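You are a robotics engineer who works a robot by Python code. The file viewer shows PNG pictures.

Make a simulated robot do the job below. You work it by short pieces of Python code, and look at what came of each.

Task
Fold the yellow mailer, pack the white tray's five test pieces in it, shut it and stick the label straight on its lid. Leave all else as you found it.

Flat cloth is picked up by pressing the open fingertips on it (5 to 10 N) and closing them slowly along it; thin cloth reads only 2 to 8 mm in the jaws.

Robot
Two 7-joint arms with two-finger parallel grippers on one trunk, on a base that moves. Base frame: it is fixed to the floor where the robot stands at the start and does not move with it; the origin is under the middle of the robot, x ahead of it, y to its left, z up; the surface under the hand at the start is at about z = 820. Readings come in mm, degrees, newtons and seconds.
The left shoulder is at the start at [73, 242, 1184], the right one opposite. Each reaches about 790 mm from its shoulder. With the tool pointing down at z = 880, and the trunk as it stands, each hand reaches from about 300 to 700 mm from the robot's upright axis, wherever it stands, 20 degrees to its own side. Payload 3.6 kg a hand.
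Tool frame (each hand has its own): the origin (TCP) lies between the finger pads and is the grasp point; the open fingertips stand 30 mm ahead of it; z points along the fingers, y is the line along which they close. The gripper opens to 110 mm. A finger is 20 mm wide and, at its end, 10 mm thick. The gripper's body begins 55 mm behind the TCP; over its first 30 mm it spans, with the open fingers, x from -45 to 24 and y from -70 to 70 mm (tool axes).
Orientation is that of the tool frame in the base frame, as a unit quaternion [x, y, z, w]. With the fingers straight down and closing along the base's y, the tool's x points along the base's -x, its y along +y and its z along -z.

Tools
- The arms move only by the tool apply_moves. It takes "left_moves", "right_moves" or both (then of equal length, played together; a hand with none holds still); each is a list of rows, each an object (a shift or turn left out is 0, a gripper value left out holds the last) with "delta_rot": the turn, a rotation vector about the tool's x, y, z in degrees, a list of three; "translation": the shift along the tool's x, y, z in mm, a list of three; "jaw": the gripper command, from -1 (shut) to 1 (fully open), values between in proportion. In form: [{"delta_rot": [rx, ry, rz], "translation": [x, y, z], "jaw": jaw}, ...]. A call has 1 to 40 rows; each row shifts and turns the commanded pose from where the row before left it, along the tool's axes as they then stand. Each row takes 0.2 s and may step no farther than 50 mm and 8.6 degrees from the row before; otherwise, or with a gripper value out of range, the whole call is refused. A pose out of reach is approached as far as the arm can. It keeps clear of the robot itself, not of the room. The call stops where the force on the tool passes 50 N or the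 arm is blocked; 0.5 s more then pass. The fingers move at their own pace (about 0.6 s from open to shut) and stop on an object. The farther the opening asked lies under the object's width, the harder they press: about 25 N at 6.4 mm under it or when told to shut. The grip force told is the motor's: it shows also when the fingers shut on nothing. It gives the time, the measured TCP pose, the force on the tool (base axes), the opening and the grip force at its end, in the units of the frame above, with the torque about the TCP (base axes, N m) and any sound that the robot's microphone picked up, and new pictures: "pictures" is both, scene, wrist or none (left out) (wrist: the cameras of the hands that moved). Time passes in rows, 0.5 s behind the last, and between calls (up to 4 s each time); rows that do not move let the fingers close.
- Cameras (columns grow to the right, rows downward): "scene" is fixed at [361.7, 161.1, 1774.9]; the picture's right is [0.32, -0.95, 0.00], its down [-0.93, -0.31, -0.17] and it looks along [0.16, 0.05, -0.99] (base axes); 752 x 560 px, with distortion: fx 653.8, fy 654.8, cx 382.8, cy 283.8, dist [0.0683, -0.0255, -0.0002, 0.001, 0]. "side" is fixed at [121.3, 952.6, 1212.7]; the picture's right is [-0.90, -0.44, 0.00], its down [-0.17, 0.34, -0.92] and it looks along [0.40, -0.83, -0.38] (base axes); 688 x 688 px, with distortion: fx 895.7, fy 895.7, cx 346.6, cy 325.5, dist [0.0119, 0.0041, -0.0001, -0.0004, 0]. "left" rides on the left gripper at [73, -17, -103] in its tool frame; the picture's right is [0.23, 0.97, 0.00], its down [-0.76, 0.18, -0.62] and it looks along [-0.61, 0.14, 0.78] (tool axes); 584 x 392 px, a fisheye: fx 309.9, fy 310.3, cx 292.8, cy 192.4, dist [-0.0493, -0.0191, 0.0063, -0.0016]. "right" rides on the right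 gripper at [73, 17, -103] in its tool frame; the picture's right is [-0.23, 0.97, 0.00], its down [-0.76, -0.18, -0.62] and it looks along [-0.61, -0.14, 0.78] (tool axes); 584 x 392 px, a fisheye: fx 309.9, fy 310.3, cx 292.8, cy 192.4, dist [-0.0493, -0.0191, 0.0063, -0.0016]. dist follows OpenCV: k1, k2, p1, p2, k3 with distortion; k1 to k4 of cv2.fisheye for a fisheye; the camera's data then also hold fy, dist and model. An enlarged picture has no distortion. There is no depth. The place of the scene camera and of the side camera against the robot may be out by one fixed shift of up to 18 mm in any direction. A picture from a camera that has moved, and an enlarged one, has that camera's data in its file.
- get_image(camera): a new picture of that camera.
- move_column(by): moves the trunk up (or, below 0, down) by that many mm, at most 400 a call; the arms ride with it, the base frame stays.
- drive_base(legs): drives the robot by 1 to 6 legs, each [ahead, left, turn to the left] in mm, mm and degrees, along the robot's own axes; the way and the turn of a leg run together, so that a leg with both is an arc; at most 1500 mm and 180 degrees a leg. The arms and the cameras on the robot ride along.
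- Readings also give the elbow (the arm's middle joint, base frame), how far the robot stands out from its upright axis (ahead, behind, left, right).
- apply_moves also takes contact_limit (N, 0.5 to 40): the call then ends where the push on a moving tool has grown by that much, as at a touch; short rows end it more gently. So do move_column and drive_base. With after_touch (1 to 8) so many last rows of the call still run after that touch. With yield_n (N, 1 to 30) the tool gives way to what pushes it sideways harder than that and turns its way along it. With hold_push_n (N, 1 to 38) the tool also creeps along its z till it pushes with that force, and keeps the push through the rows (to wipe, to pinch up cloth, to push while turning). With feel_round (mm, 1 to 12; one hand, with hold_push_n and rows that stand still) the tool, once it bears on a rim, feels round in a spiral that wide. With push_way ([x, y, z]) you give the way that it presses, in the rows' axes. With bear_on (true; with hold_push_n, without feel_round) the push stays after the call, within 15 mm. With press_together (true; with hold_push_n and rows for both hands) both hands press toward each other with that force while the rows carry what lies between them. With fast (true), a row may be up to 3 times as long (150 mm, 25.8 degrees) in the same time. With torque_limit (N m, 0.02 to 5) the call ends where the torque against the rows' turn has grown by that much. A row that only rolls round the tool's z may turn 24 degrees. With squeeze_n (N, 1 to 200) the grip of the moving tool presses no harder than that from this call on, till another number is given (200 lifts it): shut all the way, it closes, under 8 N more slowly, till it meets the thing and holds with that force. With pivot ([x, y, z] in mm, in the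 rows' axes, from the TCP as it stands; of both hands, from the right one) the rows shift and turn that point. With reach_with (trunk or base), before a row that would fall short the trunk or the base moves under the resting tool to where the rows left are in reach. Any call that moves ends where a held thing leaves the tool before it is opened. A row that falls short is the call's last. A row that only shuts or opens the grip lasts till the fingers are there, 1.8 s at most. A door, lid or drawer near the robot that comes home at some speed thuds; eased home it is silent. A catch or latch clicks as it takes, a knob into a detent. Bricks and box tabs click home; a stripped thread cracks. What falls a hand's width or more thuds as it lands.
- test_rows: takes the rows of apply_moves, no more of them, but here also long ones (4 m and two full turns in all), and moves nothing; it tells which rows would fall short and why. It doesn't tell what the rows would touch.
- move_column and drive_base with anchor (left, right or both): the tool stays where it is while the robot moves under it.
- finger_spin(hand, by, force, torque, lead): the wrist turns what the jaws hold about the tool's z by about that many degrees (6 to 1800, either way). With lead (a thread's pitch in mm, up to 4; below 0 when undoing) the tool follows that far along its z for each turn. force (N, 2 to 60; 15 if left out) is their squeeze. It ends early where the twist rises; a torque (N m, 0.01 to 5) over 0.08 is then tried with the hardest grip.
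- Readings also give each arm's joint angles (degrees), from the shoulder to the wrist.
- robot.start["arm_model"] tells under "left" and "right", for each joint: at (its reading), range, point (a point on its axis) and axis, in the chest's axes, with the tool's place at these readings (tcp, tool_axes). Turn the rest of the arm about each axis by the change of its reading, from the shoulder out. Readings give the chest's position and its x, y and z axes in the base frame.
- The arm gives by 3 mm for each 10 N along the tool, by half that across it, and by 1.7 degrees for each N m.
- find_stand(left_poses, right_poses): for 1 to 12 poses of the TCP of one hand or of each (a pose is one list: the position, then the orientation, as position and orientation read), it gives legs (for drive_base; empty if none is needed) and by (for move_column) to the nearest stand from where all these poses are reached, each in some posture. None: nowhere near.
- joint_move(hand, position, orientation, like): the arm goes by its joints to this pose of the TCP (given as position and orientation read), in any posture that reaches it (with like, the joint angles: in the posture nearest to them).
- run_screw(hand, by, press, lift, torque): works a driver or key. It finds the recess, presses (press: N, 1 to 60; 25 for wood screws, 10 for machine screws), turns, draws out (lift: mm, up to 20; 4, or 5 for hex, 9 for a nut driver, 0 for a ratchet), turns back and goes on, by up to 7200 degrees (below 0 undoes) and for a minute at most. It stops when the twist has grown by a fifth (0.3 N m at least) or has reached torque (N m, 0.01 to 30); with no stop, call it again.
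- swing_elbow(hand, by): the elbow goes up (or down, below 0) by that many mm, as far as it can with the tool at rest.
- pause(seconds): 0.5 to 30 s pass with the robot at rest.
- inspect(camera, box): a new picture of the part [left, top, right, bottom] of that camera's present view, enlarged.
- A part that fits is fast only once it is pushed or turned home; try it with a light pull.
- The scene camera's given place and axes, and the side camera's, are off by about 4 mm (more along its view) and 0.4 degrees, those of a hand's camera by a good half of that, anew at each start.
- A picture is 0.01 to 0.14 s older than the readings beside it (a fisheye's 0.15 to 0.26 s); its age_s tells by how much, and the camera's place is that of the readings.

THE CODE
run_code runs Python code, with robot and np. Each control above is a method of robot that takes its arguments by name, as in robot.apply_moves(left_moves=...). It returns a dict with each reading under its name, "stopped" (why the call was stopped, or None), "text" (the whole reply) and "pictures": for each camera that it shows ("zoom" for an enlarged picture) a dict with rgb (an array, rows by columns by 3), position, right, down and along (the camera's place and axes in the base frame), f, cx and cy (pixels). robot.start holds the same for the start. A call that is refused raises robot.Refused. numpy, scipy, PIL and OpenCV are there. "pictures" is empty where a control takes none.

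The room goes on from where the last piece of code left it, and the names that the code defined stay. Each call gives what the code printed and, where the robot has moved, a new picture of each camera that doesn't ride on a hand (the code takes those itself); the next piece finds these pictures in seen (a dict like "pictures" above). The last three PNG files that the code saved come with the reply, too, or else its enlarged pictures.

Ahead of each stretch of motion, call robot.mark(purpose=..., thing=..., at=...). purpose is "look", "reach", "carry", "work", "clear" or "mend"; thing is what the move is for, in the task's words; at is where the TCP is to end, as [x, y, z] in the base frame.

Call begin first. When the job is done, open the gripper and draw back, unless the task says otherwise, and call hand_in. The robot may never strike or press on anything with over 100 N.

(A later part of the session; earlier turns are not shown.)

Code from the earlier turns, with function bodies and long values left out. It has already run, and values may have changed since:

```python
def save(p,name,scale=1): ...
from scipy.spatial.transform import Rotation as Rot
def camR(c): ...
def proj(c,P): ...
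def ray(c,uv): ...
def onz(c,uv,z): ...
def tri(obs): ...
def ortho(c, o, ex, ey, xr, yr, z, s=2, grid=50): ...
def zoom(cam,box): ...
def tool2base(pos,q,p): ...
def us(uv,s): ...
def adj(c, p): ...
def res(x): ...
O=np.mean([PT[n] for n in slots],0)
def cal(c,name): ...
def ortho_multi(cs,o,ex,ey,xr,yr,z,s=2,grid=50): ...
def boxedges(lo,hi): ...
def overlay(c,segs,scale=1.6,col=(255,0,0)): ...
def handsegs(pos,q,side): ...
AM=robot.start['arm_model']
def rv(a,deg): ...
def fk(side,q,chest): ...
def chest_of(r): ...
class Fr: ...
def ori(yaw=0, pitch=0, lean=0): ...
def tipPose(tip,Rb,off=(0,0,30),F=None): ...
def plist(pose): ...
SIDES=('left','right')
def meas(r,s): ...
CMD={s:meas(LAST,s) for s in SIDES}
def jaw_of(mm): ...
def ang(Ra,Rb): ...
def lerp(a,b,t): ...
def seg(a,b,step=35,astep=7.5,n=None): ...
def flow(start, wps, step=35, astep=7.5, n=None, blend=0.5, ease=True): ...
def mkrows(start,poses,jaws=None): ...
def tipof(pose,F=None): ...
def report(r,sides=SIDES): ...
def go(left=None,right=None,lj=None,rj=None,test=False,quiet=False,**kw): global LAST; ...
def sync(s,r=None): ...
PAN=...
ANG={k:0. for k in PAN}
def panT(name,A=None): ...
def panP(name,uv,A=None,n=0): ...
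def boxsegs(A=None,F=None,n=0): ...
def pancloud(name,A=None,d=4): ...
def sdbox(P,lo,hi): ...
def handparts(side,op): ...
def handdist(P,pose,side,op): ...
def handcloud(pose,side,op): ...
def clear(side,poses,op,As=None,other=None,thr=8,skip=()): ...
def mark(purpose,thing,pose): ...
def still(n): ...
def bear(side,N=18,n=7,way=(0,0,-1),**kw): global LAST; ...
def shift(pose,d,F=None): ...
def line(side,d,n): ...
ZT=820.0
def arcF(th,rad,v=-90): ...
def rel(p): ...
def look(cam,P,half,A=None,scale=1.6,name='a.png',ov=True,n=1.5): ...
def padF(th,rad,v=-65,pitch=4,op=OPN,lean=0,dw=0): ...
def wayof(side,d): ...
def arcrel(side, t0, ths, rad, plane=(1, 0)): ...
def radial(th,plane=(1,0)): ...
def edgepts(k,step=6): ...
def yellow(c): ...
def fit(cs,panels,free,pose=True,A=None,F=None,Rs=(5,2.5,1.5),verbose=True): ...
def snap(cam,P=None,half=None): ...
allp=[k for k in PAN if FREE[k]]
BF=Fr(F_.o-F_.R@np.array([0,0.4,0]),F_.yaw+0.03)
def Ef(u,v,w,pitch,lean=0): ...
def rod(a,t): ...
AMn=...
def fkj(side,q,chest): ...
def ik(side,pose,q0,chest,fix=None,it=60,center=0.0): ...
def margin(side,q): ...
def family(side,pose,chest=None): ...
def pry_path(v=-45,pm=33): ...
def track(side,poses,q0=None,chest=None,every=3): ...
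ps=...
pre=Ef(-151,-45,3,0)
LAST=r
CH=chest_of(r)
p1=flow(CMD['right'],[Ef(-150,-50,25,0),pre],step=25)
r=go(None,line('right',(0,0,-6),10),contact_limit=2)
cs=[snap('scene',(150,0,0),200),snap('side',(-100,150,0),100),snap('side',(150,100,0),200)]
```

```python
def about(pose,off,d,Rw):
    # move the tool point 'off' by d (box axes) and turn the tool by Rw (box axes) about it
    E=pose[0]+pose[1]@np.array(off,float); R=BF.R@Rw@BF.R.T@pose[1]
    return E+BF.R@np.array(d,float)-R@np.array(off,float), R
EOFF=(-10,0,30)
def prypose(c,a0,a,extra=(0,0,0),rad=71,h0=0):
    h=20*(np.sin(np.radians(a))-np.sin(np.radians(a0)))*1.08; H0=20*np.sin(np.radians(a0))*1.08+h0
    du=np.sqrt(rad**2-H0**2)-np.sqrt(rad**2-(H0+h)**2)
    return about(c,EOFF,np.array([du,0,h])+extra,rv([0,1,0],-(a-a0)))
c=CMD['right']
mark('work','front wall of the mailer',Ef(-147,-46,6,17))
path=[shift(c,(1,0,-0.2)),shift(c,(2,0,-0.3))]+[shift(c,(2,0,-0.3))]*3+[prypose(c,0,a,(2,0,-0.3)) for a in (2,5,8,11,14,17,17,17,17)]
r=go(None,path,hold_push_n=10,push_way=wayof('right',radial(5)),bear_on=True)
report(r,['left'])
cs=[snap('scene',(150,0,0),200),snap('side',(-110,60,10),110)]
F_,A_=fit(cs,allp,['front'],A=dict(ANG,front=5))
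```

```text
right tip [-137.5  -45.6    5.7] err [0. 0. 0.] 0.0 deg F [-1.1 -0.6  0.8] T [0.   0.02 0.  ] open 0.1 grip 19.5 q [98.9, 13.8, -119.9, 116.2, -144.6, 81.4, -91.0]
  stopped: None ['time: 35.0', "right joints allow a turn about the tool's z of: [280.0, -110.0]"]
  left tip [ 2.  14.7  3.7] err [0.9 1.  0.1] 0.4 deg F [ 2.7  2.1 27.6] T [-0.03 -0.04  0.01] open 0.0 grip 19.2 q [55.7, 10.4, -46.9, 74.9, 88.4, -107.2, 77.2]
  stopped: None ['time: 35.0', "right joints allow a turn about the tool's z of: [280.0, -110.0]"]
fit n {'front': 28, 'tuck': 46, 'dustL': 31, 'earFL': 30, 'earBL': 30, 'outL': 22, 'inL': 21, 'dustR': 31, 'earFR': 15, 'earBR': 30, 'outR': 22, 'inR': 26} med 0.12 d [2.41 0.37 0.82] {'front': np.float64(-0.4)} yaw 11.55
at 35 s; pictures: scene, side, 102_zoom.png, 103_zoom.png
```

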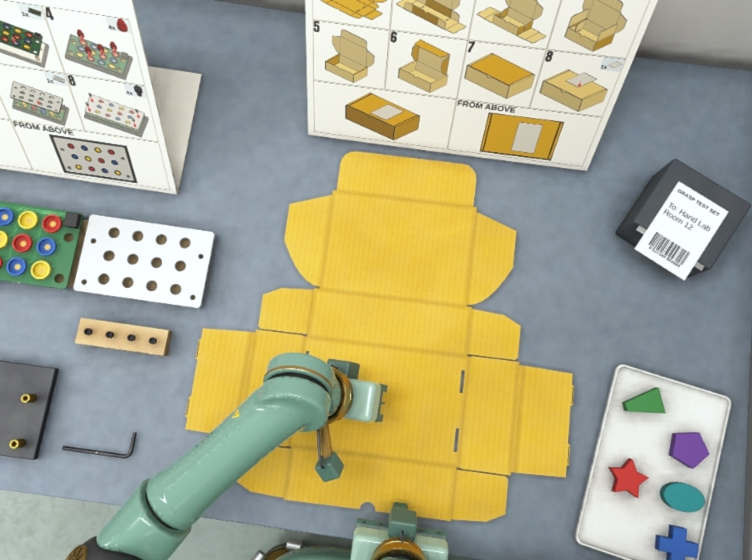

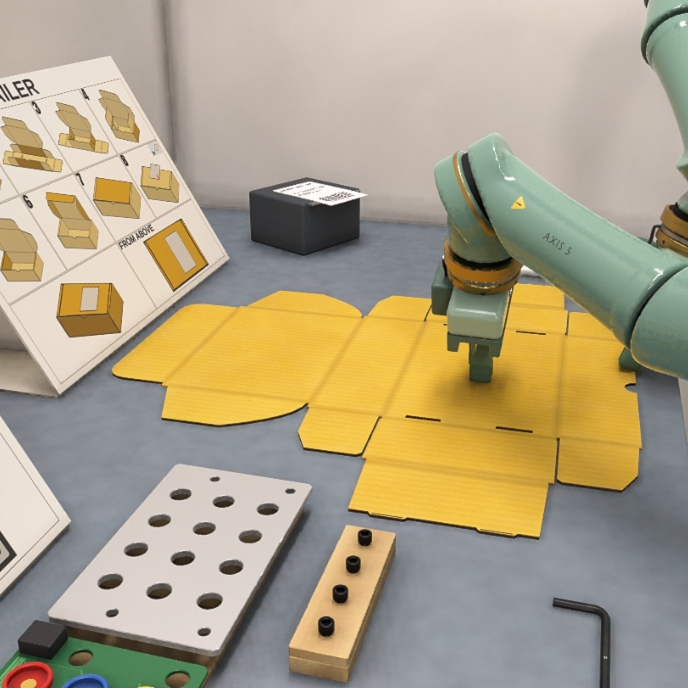

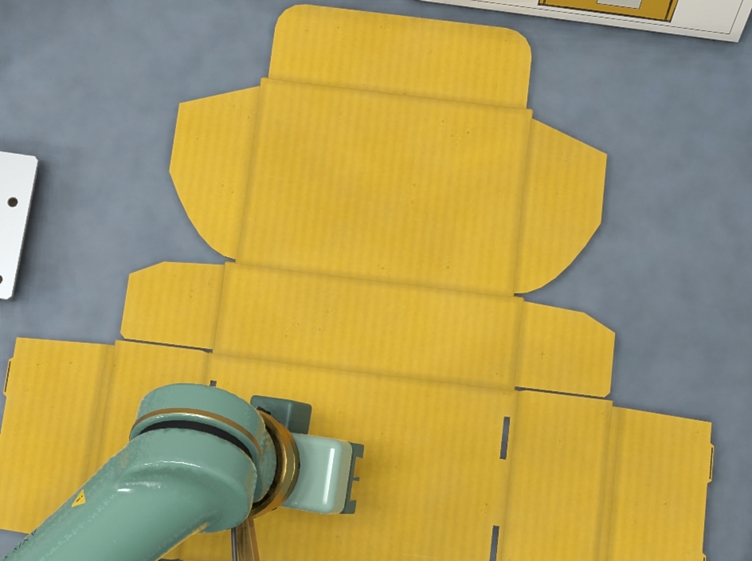

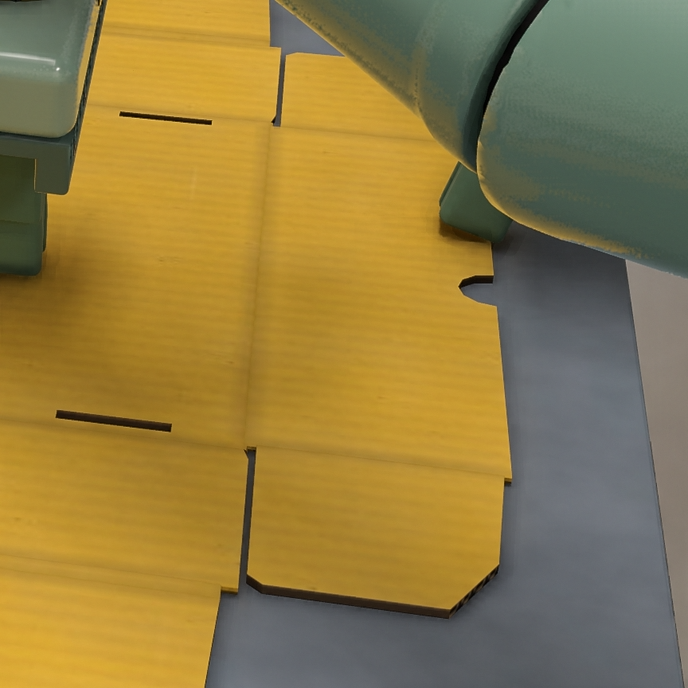

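```python
TF=Fr([O[0],O[1],ZT],10.3)
BF=Fr(F_.o-F_.R@np.array([0,0.4,0]),F_.yaw+0.03); ANG['front']=0
print('box in table frame',TF.inv(BF.o),BF.yaw)
sync('right'); sync('left')
def hook_path(v=-45,pm=30,lean=0):
    # C = lower outer corner of the wall; finger face passes through C, s mm from the tip
    ps=[]
    for t,s in [(-6,22),(0,22),(8,21),(16,20),(24,19),(32,18),(40,17),(48,16),(56,15)]:
        a=np.radians(t); C=np.array([-76.5-71.2*np.cos(a)-1.5*np.sin(a),v,1.5+71.2*np.sin(a)-1.5*np.cos(a)])
        ps.append(tipPose(C,ori(pitch=pm,lean=lean),off=(-10,0,30-s)))
    return ps
for v in (-45,-70):
 for pm,lean in ((22,0),(30,0),(30,-15),(38,-15)):
    ps=[shift(p,(-63,0,0)) for p in hook_path(v,pm,lean)]
    p0=flow(CMD['right'],[shift(ps[0],(-10,0,35)),shift(ps[0],(-6,0,0))])
    print(v,pm,lean,end=' '); go(None,p0+ps,test=True)
```

```text
box in table frame [ 3.50030796 -0.05696026  0.        ] 11.583060786493673
-45 22 0 test 14 rows: every row is in reach
-45 30 0 test 14 rows: right hand would fall short: row 4 (row 4: the arm would meet the robot's body; short by 20.0 mm and 2.0 degrees; another posture of the arm reaches the last pose; with reach_with the robot looks for a place from which the rows are in reach)
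-45 30 -15 test 14 rows: right hand would fall short: row 3, 4, 5 (row 3: joint 5 at its end (1 is at the shoulder); short by 15.0 mm and 3.0 degrees; another posture of the arm reaches the last pose; with reach_with the robot looks for a place from which the rows are in reach)
-45 38 -15 test 15 rows: right hand would fall short: row 3, 4, 5, 6 (row 3: joint 5 at its end (1 is at the shoulder); short by 6.0 mm and 2.0 degrees; another posture of the arm reaches the last pose; with reach_with the robot looks for a place from which the rows are in reach)
-70 22 0 test 14 rows: every row is in reach
-70 30 0 test 14 rows: right hand would fall short: row 4 (row 4: the arm would meet the robot's body; short by 8.0 mm and 1.0 degrees; another posture of the arm reaches the last pose; with reach_with the robot looks for a place from which the rows are in reach)
-70 30 -15 test 14 rows: right hand would fall short: row 3, 4, 5 (row 3: joint 5 at its end (1 is at the shoulder); short by 19.0 mm and 4.0 degrees; another posture of the arm reaches the last pose; with reach_with the robot looks for a place from which the rows are in reach)
-70 38 -15 test 15 rows: right hand would fall short: row 3, 4, 5, 6 (row 3: joint 3, 5 at its end (1 is at the shoulder); short by 9.0 mm and 3.0 degrees; another posture of the arm reaches the last pose; with reach_with the robot looks for a place from which the rows are in reach)
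at 35 s; pictures: scene, side
```

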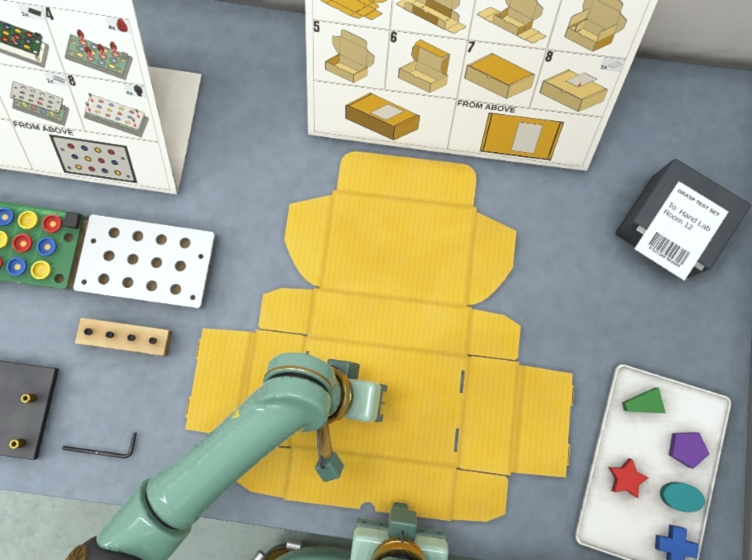

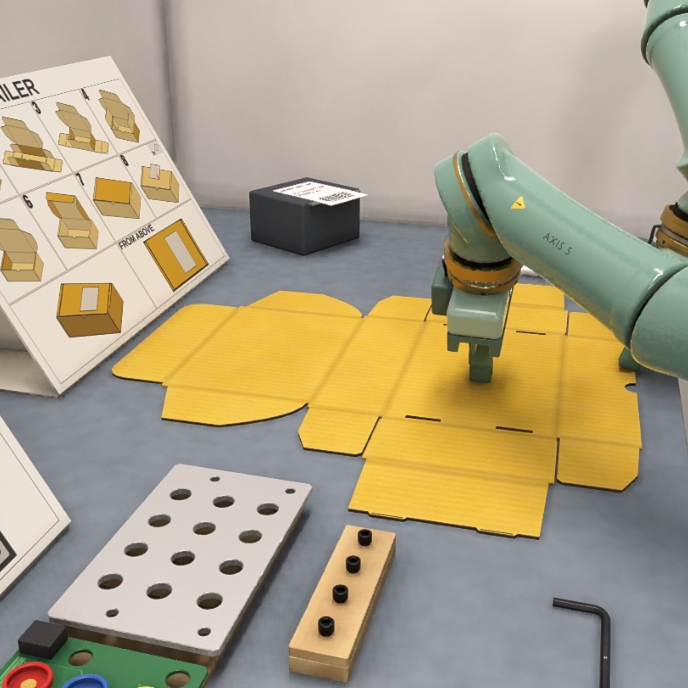

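```python
ps=[shift(p,(-63,0,0)) for p in hook_path(-45,22,0)]
p0=flow(CMD['right'],[shift(CMD['right'],(-8,0,22)),shift(ps[0],(-4,0,40)),shift(ps[0],(-6,0,0))],step=25,n=11)
c=CMD['left']; n=len(p0)
s_=np.r_[0,0.02,0.08,0.2,0.35,0.5,0.65,0.8,0.92,0.98,1][:n]
pl=[shift(c,(-63*x,0,3.0),TF) for x in s_]
t=go(pl,p0,test=True); clear('right',p0,0,other=(pl,0),skip=list(PAN))
if 'every row' in t['text']:
    mark('mend','yellow mailer (front wall over the table edge)',pl[-1])
    r=go(pl,p0)
    F0=Fr(BF.o+TF.R@np.array([-63,0,0]),BF.yaw); BF=F0
    cs=[snap('scene',(150,0,0),220),snap('side',(100,100,0),220)]
    F_,A_=fit(cs,allp,[],Rs=(12,5,2.5,1.5))
```

```text
test 11 rows: every row is in reach
clear right {'hand': (55.2, 0), 'table': (-35.3, 10)}
  left tip [-60.7  16.    3.8] err [ 2.3 -0.3 -2.9] 0.5 deg F [ 7.1  0.9 21.5] T [ 0.01 -0.19  0.01] open 0.0 grip 19.2 q [49.6, 16.5, -50.2, 92.9, 89.3, -109.8, 89.1]
  right tip [-216.   -44.3  -32.8] err [ 1.2  0.6 -1.2] 0.3 deg F [-0.4  0.3  0.4] T [-0.02 -0.03  0.01] open 0.1 grip 19.4 q [94.7, 5.2, -130.3, 125.9, -164.1, 90.0, -71.6]
  stopped: None ['time: 38.4', "left joints allow a turn about the tool's z of: [260.0, -80.0]", "right joints allow a turn about the tool's z of: [240.0, -130.0]"]
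fit n {'front': 0, 'tuck': 65, 'dustL': 62, 'earFL': 14, 'earBL': 59, 'outL': 33, 'inL': 56, 'dustR': 62, 'earFR': 14, 'earBR': 55, 'outR': 30, 'inR': 46} med 0.13 d [ 7.08 -0.67  2.13] {} yaw 13.72
at 38 s; pictures: scene, side, 116_zoom.png, 117_zoom.png
```

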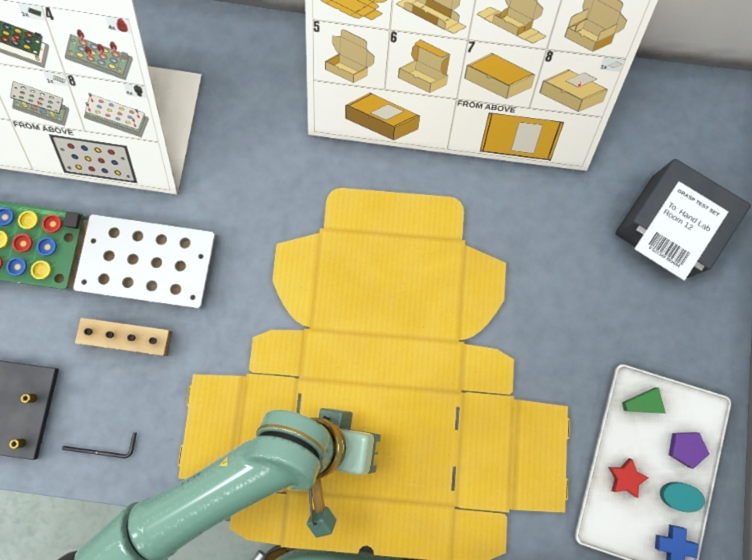

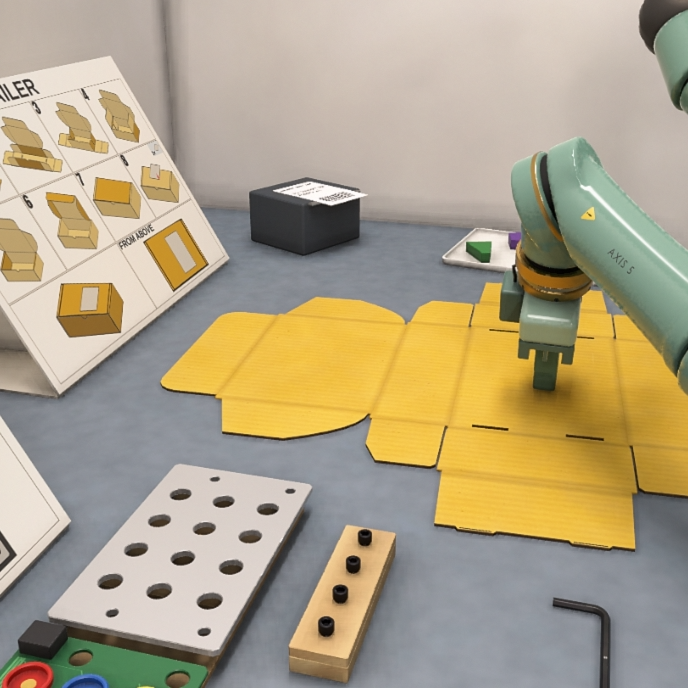

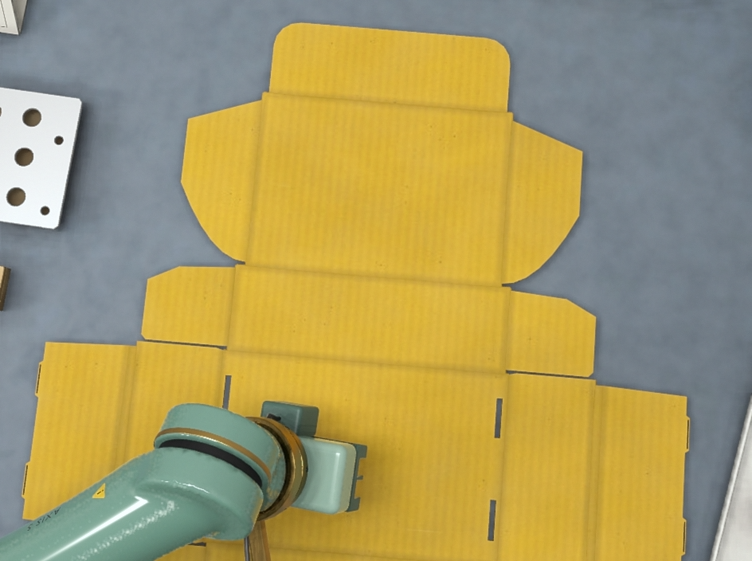

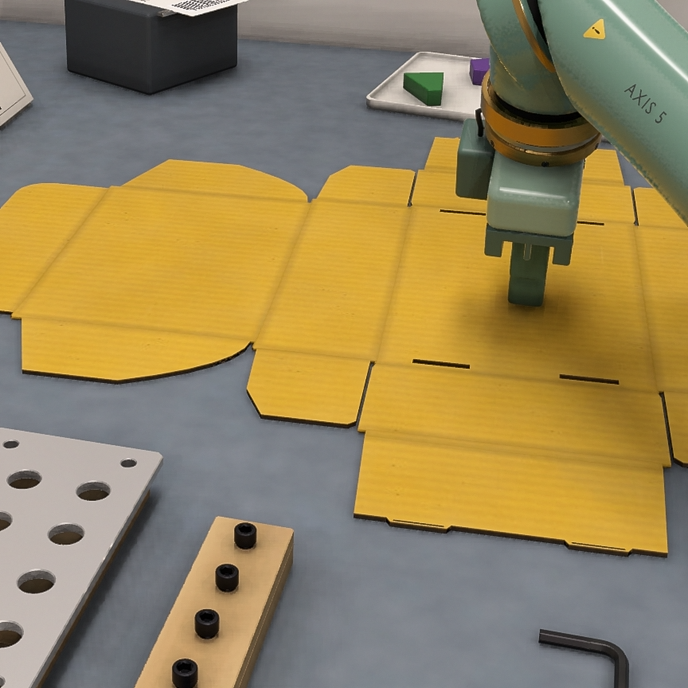

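```python
def setBF(F_):
    global BF; BF=Fr(F_.o-F_.R@np.array([0,0.4,0]),F_.yaw+0.03); print('box in table frame',TF.inv(BF.o).round(1),round(BF.yaw,2))
setBF(F_)
W=snap('right')
overlay(W,boxsegs(n=1.5)+[(TF.P((-184,v,0)),TF.P((-184,v+50,0))) for v in range(-300,300,50)],2).save('a.png')
print(tipof(meas(LAST,'left')),tipof(meas(LAST,'right')))
```

```text
box in table frame [-52.4  -1.    0. ] 13.75
[-4.24913892 15.80564468  3.773287  ] [-161.66487984  -38.559433    -32.83458277]
at 38 s; pictures: a.png
```

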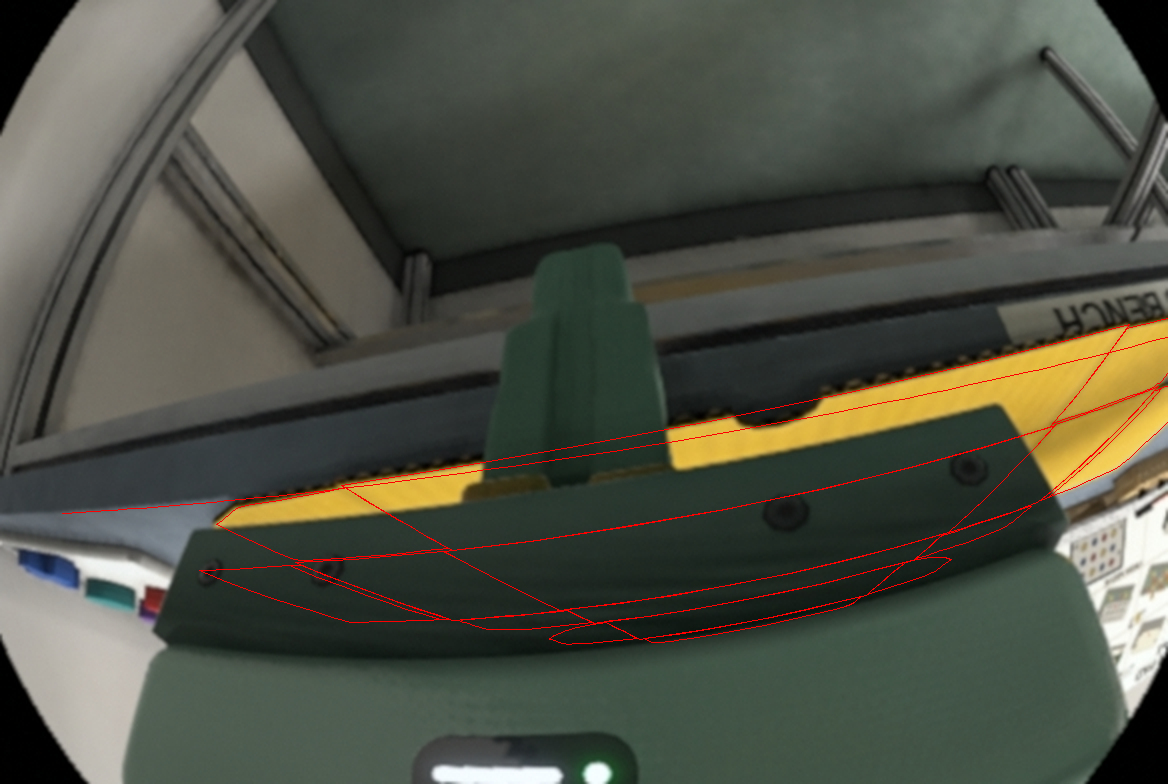

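```python
sync('left'); sync('right')
def hookF(t,s,pm,v=-42,lean=0):
    a=np.radians(t); e=np.array([-np.cos(a),0,np.sin(a)]); no=np.array([-np.sin(a),0,-np.cos(a)]); H=np.array([-76.5,v,1.5])
    if t<=90-pm: return tipPose(H+71.2*e+1.5*no,ori(pitch=pm,lean=lean),off=(-10,0,30-s))
    return tipPose(H+(71.2-s)*e+1.5*no,ori(pitch=pm,lean=lean),off=(-10,0,30))
path=[lerp(CMD['right'],hookF(0,21,22),0.6),hookF(0,21,22),hookF(4,19.5,22),hookF(9,18,23),hookF(14,16.5,24),hookF(19,15,25),hookF(25,14,26)]
t=go(None,path,test=True)
r=bear('left',28,3)
mark('work','front wall of the mailer',path[-1])
r=go(None,path+[path[-1]]*3)
report(r,['left'])
cs=[snap('scene',(150,0,0),220),snap('side',(-80,120,15),110)]
F_,A_=fit(cs,allp,['front'],A=dict(ANG,front=24),Rs=(10,5,2.5,1.5))
```

```text
test 7 rows: every row is in reach
  left tip [-4.3 15.7  3.6] err [-0.1  0.  -0.2] 0.3 deg F [ 6.5  2.2 28.7] T [-0.06 -0.16 -0.01] open 0.0 grip 19.7 q [49.5, 16.5, -50.1, 92.8, 89.2, -109.5, 88.8]
  right tip [-162.1  -38.3  -32.7] err [-0.5  0.2  0.1] 0.0 deg F [-0.5  0.  -0.5] T [-0.    0.04 -0.02] open 0.1 grip 19.2 q [94.6, 5.2, -130.3, 125.9, -164.1, 89.9, -71.6]
  stopped: None ['time: 39.1', "left joints allow a turn about the tool's z of: [260.0, -80.0]"]
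  right tip [-148.   -43.    12.2] err [-3.4 -0.9 -1. ] 0.2 deg F [-3.3  0.4 -3.9] T [-0.01  0.13 -0.03] open 0.1 grip 19.8 q [101.9, 5.9, -128.3, 131.2, -162.8, 92.2, -72.6]
  stopped: None ['time: 41.2', "right joints allow a turn about the tool's z of: [240.0, -140.0]"]
  left tip [-4.4 15.7  3.6] err [0. 0. 0.] 0.1 deg F [ 6.2  2.6 28.9] T [-0.02 -0.16  0.04] open 0.0 grip 19.7 q [49.5, 16.5, -50.1, 92.8, 89.2, -109.6, 88.8]
  stopped: None ['time: 41.2', "right joints allow a turn about the tool's z of: [240.0, -140.0]"]
fit n {'front': 3, 'tuck': 49, 'dustL': 31, 'earFL': 22, 'earBL': 29, 'outL': 20, 'inL': 39, 'dustR': 31, 'earFR': 6, 'earBR': 26, 'outR': 11, 'inR': 20} med 0.13 d [-0.09  0.38 -0.04] {'front': np.float64(20.6)} yaw 13.71
at 41 s; pictures: scene, side, 123_zoom.png, 124_zoom.png
```

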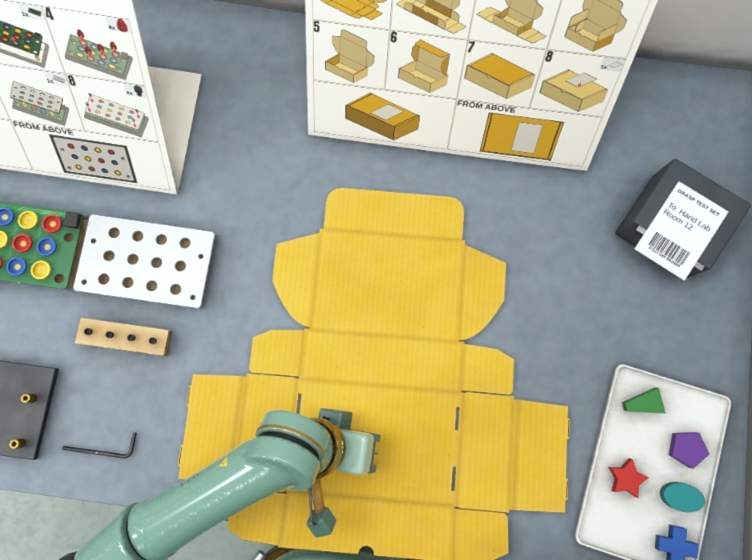

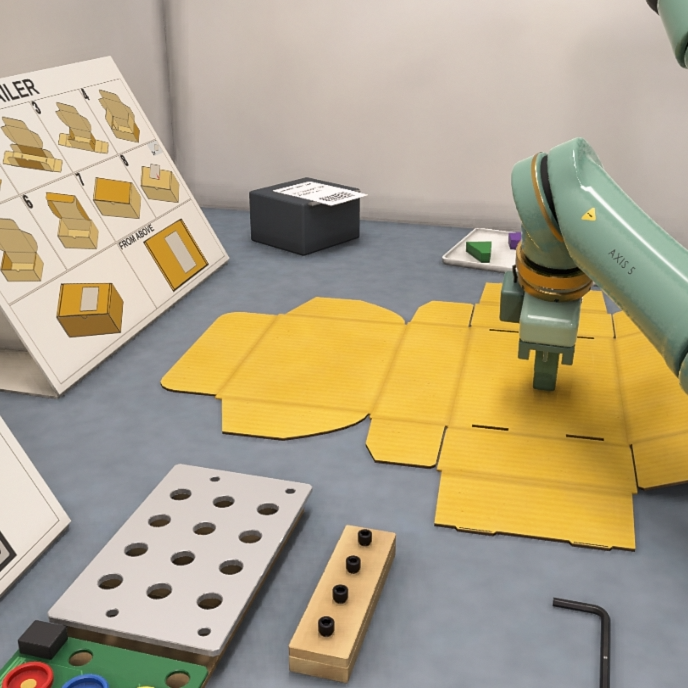

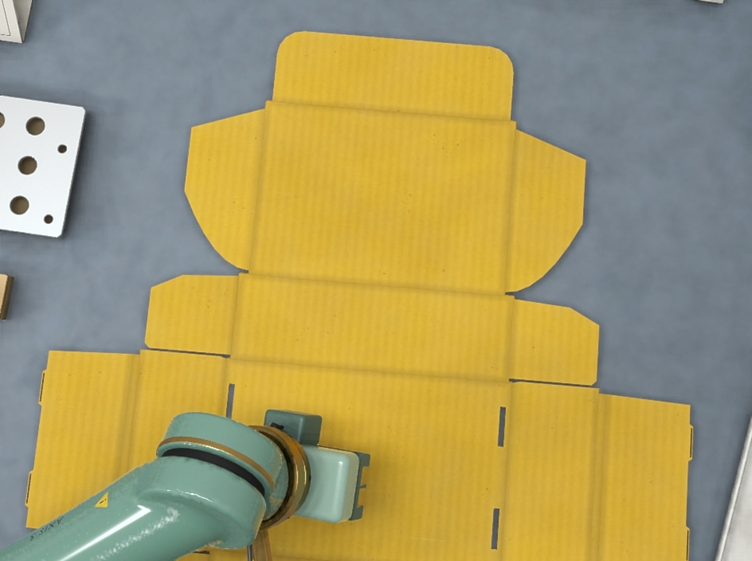

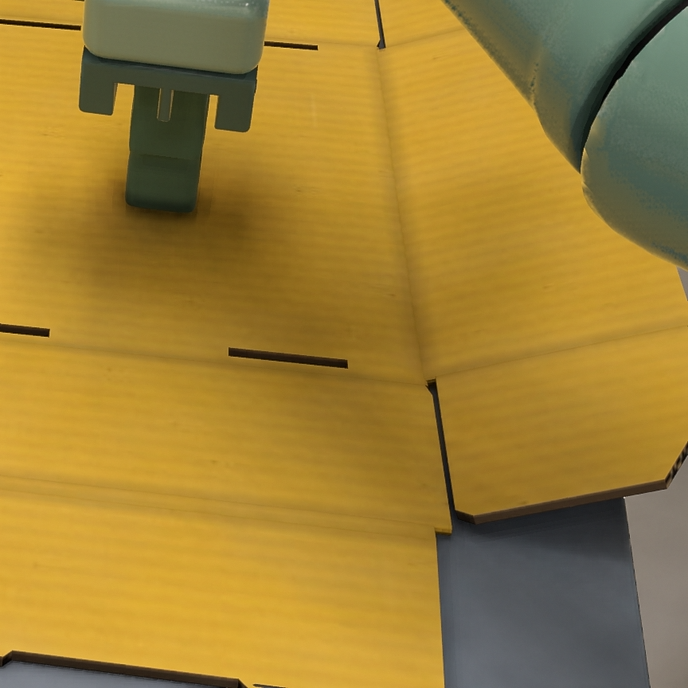

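```python
path=[shift(hookF(t,s,pm),(2,0,0)) for t,s,pm in [(30,14,26),(37,14,26),(45,14,26),(53,14,26),(60,14,26)]]
path2=[shift(hookF(t,s,pm,v),(2,0,0)) for t,s,pm,v in [(68,14,25,-43),(76,14,24,-45),(84,13,23,-47),(92,12,22,-49),(100,12,21,-51),(106,12,20,-52),(110,12,20,-52)]]
t=go(None,path+path2,test=True)
clear('right',path+path2,0,other=(meas(LAST,'left'),0),skip=list(PAN))
clear('left',[meas(LAST,'left')],0,dict(ANG,front=125),thr=25)
mark('work','front wall of the mailer',path2[-1])
r=go(None,path+[path[-1]]*2)
F=np.array(r['right_ft_force'])@BF.R
if np.linalg.norm(F)>2:
    r=go(None,path2+[path2[-1]]*2)
    report(r,['left'])
    cs=[snap('scene',(50,0,0),260),snap('side',(-60,120,30),120)]
    F_,A_=fit(cs,allp,['front'],A=dict(ANG,front=108),Rs=(10,5,2.5,1.5))
```

```text
test 12 rows: every row is in reach
clear right {'hand': (26.6, 6)}
clear left {('base', 'f+'): (-2.6, 0), ('base', 'f-'): (0.6, 0), ('base', 'F+'): (18.7, 0), ('base', 'F-'): (23.9, 0), ('front', 'F+'): (19.2, 0), ('front', 'F-'): (18.2, 0), ('front', 'body'): (10.3, 0), ('earFL', 'body'): (20.4, 0), 'table': (-0.1, 0)}
  right tip [-117.5  -42.9   46.2] err [-3.3 -0.8  0.7] 0.3 deg F [-3.   0.  -0.5] T [0.03 0.07 0.01] open 0.1 grip 19.8 q [107.0, 9.9, -124.0, 130.1, -155.1, 88.5, -78.5]
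  stopped: None ['time: 42.7', "right joints allow a turn about the tool's z of: [260.0, -140.0]"]
  right tip [-68.  -51.9  57.1] err [-3.   0.1  2.9] 0.3 deg F [-3.5  0.   1. ] T [0.01 0.08 0.  ] open 0.1 grip 19.2 q [108.4, 16.3, -120.4, 120.5, -139.5, 78.5, -93.6]
  stopped: None ['time: 44.6', "right joints allow a turn about the tool's z of: [290.0, -110.0]"]
  left tip [-4.4 15.7  3.6] err [-0.1  0.   0. ] 0.1 deg F [ 7.2  2.9 27.6] T [-0.01 -0.14  0.03] open 0.0 grip 19.5 q [49.5, 16.5, -50.1, 92.8, 89.2, -109.5, 88.8]
  stopped: None ['time: 44.6', "right joints allow a turn about the tool's z of: [290.0, -110.0]"]
fit n {'front': 26, 'tuck': 49, 'dustL': 31, 'earFL': 30, 'earBL': 20, 'outL': 13, 'inL': 31, 'dustR': 31, 'earFR': 27, 'earBR': 23, 'outR': 32, 'inR': 35} med 0.15 d [-0.18  0.41 -0.04] {'front': np.float64(109.1)} yaw 13.71
at 45 s; pictures: scene, side, 129_zoom.png, 130_zoom.png
```

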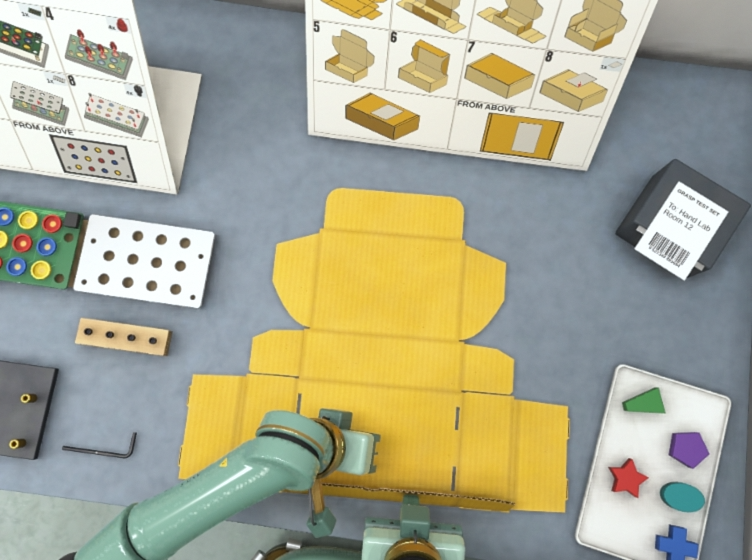

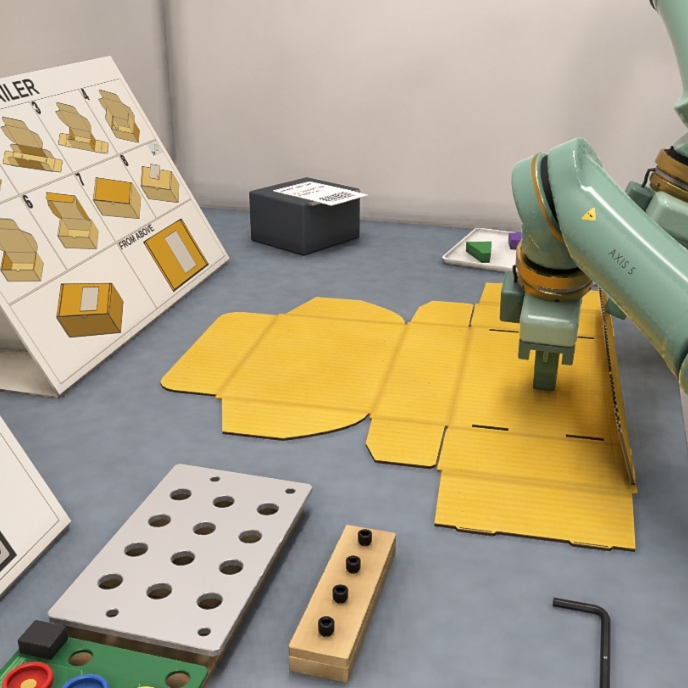

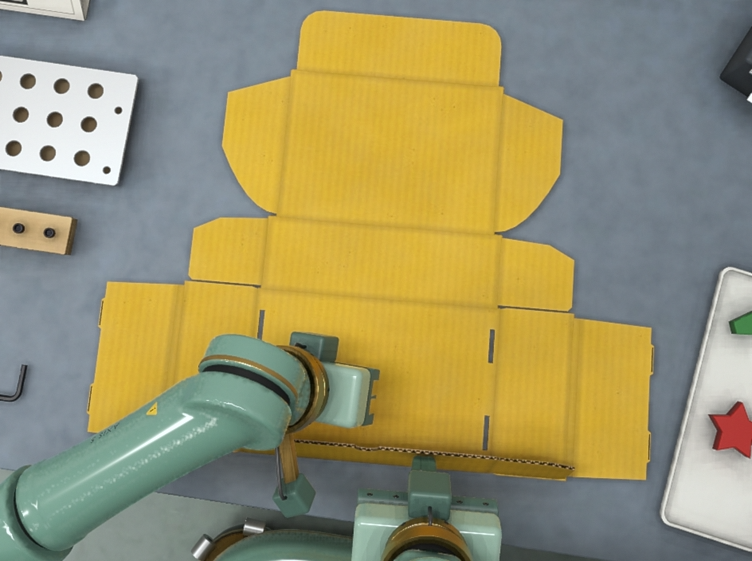

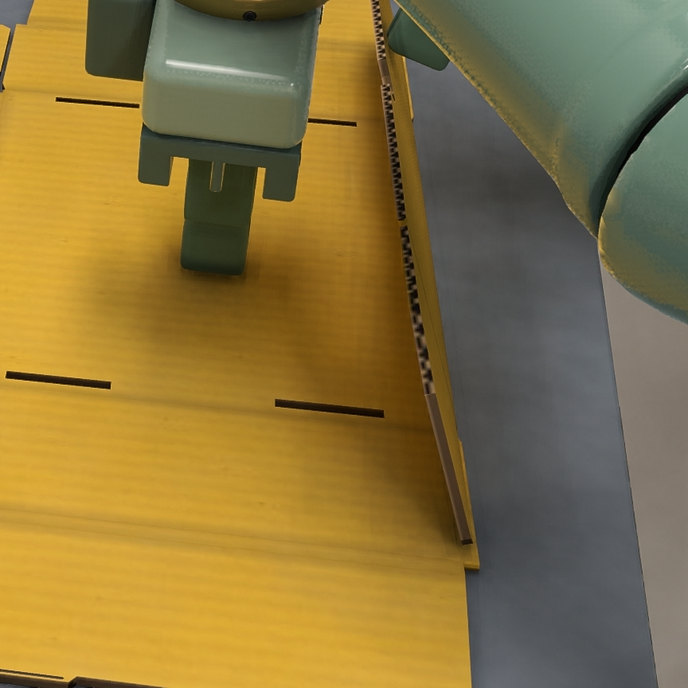

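```python
path=[shift(hookF(t,12,20,-52),(2,0,0)) for t in (104,96,88,80,74)]
r=go(None,path+[path[-1]]*2)
cs=[snap('scene',(-60,0,30),170),snap('side',(-80,120,30),120)]
for a0 in (72,80,88):
    F_,A_=fit(cs,['front','earFL','earFR'],['front'],pose=False,A=dict(ANG,front=a0),Rs=(10,5,2.5,1.5))
```

```text
right tip [-103.7  -52.3   55.9] err [-2.  -0.3  1.3] 0.3 deg F [-1.8  0.7 -0.3] T [-0.02  0.03  0.01] open 0.1 grip 19.2 q [108.5, 15.2, -121.1, 126.9, -143.6, 82.0, -87.3]
  stopped: None ['time: 46.5', "right joints allow a turn about the tool's z of: [280.0, -120.0]"]
fit n {'front': 38, 'earFL': 25, 'earFR': 20} med 0.19 d  {'front': np.float64(74.4)} yaw 13.75
fit n {'front': 38, 'earFL': 25, 'earFR': 20} med 0.19 d  {'front': np.float64(74.4)} yaw 13.75
fit n {'front': 37, 'earFL': 25, 'earFR': 20} med 0.18 d  {'front': np.float64(74.4)} yaw 13.75
at 47 s; pictures: scene, side, 133_zoom.png, 134_zoom.png
```

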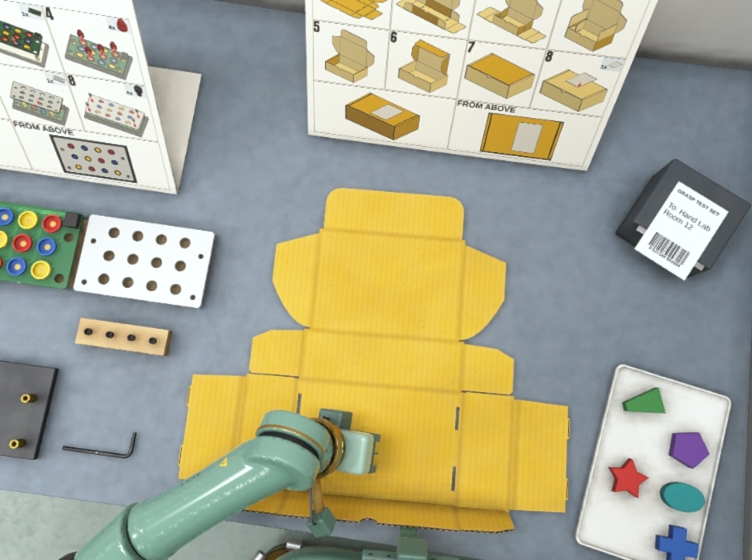

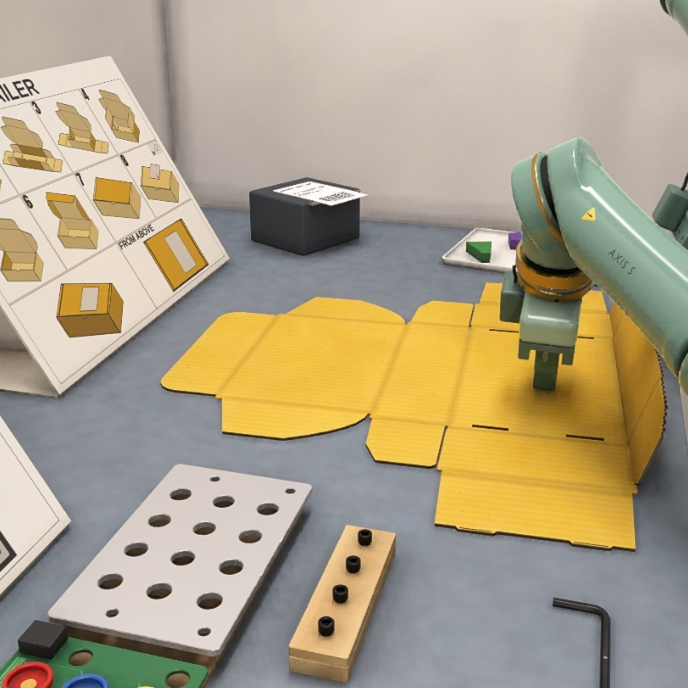

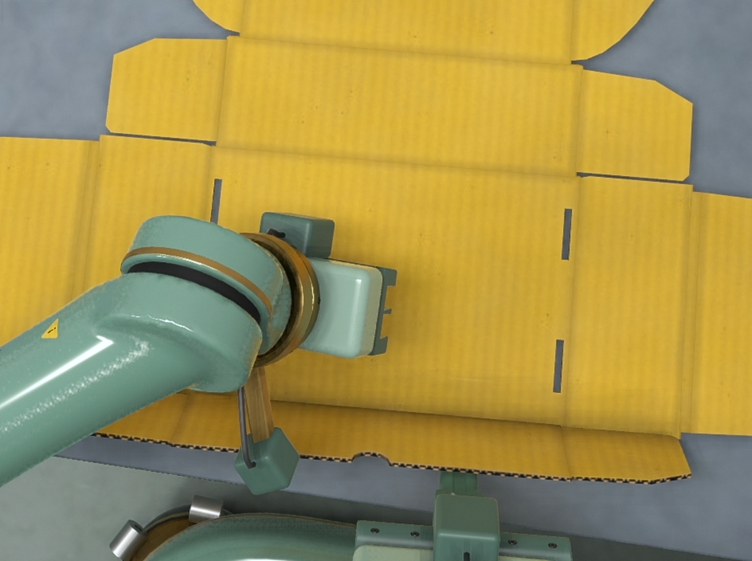

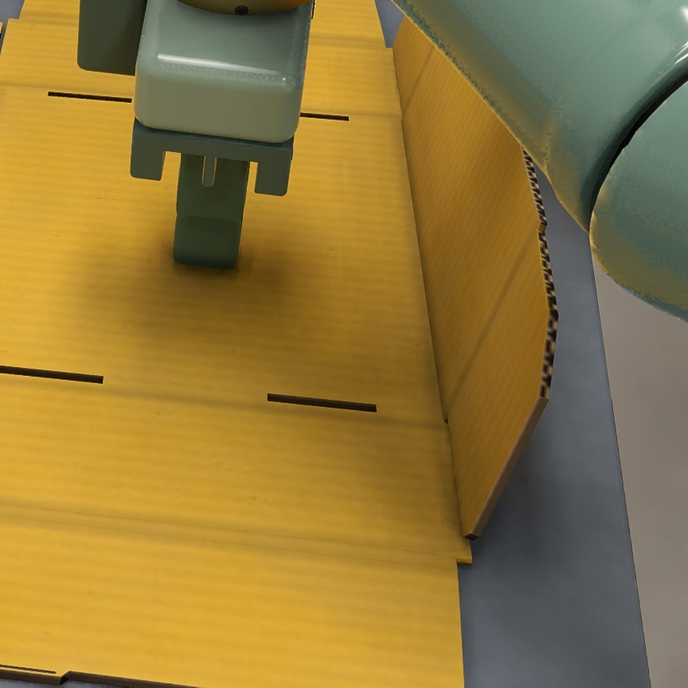

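```python
path=[shift(hookF(t,12,20,-52),(1,0,0)) for t in (66,58,50,43,37)]
r=go(None,path+[path[-1]]*3)
cs=[snap('scene',(-60,0,30),170),snap('side',(-90,120,30),120)]
for a0 in (38,46,54,62):
    F_,A_=fit(cs,['front','earFL','earFR'],['front'],pose=False,A=dict(ANG,front=a0),Rs=(10,5,2.5,1.5))
```

```text
right tip [-138.5  -51.9   28.4] err [ 0.   0.1 -0. ] 0.3 deg F [ 0.1 -0.2  0.5] T [0.01 0.02 0.01] open 0.1 grip 19.5 q [104.9, 12.0, -124.6, 130.8, -151.5, 85.2, -79.5]
  stopped: None ['time: 48.2', "right joints allow a turn about the tool's z of: [270.0, -140.0]"]
fit n {'front': 32, 'earFL': 29, 'earFR': 21} med 0.1 d  {'front': np.float64(52.5)} yaw 13.75
fit n {'front': 32, 'earFL': 29, 'earFR': 21} med 0.1 d  {'front': np.float64(52.5)} yaw 13.75
fit n {'front': 32, 'earFL': 29, 'earFR': 21} med 0.1 d  {'front': np.float64(52.5)} yaw 13.75
fit n {'front': 32, 'earFL': 29, 'earFR': 21} med 0.1 d  {'front': np.float64(52.5)} yaw 13.75
at 48 s; pictures: scene, side, 137_zoom.png, 138_zoom.png
```

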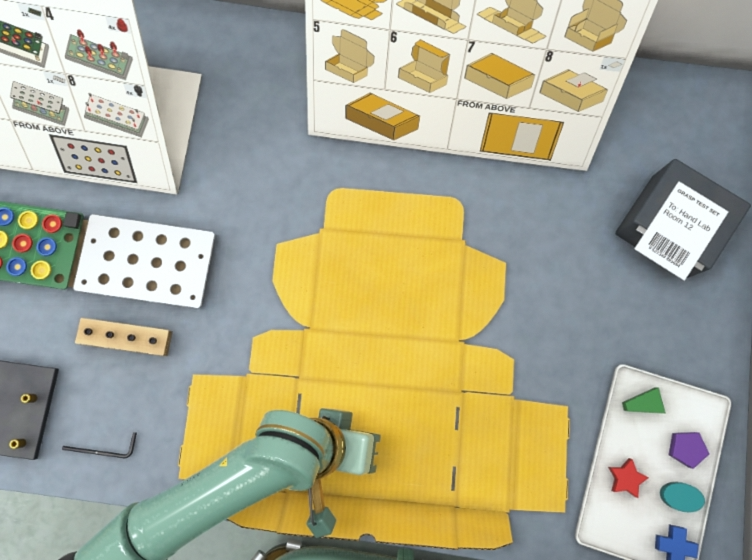

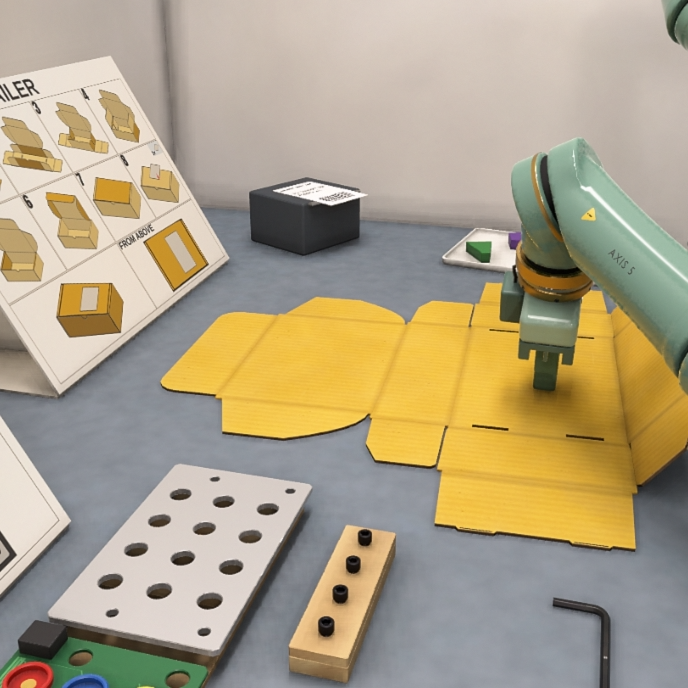

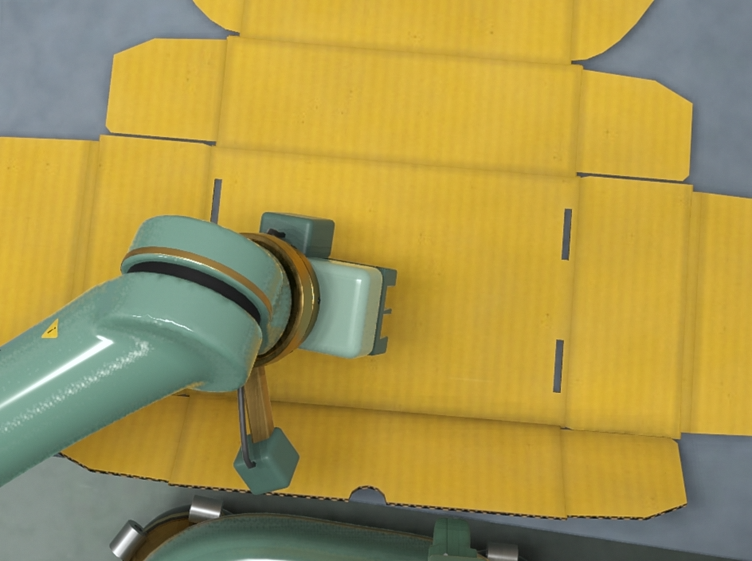

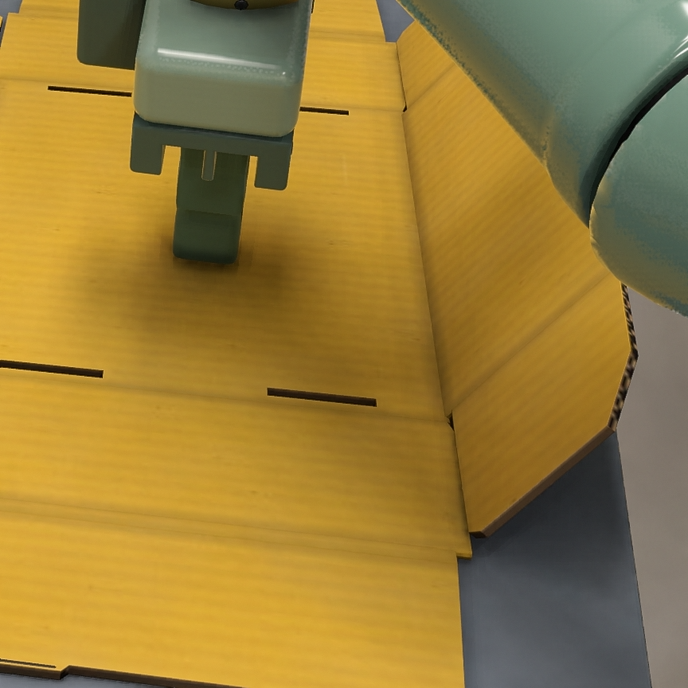

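```python
path=[shift(hookF(t,12,pm,v),(2,0,-dw)) for t,pm,v,dw in [(50,20,-54,0),(64,20,-57,0),(78,20,-60,0),(92,20,-62,1),(105,20,-62,2),(117,19,-62,2),(127,17,-62,2.5),(135,16,-62,2.5),(141,15,-62,2.5)]]
t=go(None,path,test=True)
clear('right',path,0,other=(meas(LAST,'left'),0),skip=list(PAN))
clear('left',[meas(LAST,'left')]*5,0,[dict(ANG,front=a) for a in (120,130,137,143,147)],thr=15)
mark('work','front wall of the mailer',path[-1])
r=go(None,path+[path[-1]]*2)
cs=[snap('scene',(-60,0,30),170),snap('side',(-50,120,30),120)]
F_,A_=fit(cs,['front','earFL','earFR'],['front'],pose=False,A=dict(ANG,front=141),Rs=(10,5,2.5,1.5))
path=[shift(hookF(t,12,pm,-62),(0,0,0)) for t,pm in [(132,16),(118,18),(103,20),(88,20),(73,20),(60,20)]]
r=go(None,path+[path[-1]]*2)
cs=[snap('scene',(-60,0,30),170),snap('side',(-80,120,30),120)]
for a0 in (62,70,78,86):
    F_,A_=fit(cs,['front','earFL','earFR'],['front'],pose=False,A=dict(ANG,front=a0),Rs=(10,5,2.5,1.5))
```

```text
test 9 rows: every row is in reach
clear right {'hand': (11.9, 8)}
clear left {('base', 'f+'): (-2.5, 4), ('base', 'f-'): (0.7, 4), ('front', 'body'): (8.2, 1), 'table': (-0.1, 0), ('front', 'F+'): (0.1, 4), ('front', 'F-'): (-0.9, 4), ('front', 'f-'): (7.8, 4), ('front', 'f+'): (11.2, 4)}
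  right tip [-41.3 -62.1  38.7] err [-2.  -0.1  3.9] 0.3 deg F [-6.9  1.3  5.9] T [0.02 0.11 0.04] open 0.1 grip 20.0 q [105.8, 18.2, -120.0, 111.5, -130.7, 73.3, -104.0]
  stopped: None ['time: 50.5', "right joints allow a turn about the tool's z of: [300.0, -90.0]"]
fit n {'front': 15, 'earFL': 6, 'earFR': 1} med 0.3 d  {'front': np.float64(140.4)} yaw 13.75
  right tip [-119.5  -63.9   47.2] err [-0.9 -1.7 -0.5] 0.3 deg F [-1.  -0.2  0. ] T [-0.01  0.01  0.  ] open 0.1 grip 19.5 q [108.1, 15.9, -123.0, 130.6, -147.0, 83.2, -84.1]
  stopped: None ['time: 52.5', "right joints allow a turn about the tool's z of: [280.0, -130.0]"]
fit n {'front': 34, 'earFL': 26, 'earFR': 20} med 0.23 d  {'front': np.float64(70.3)} yaw 13.75
fit n {'front': 34, 'earFL': 26, 'earFR': 20} med 0.23 d  {'front': np.float64(70.3)} yaw 13.75
fit n {'front': 34, 'earFL': 26, 'earFR': 20} med 0.23 d  {'front': np.float64(70.3)} yaw 13.75
fit n {'front': 33, 'earFL': 26, 'earFR': 20} med 0.29 d  {'front': np.float64(70.5)} yaw 13.75
at 53 s; pictures: scene, side, 143_zoom.png, 145_zoom.png, 146_zoom.png
```

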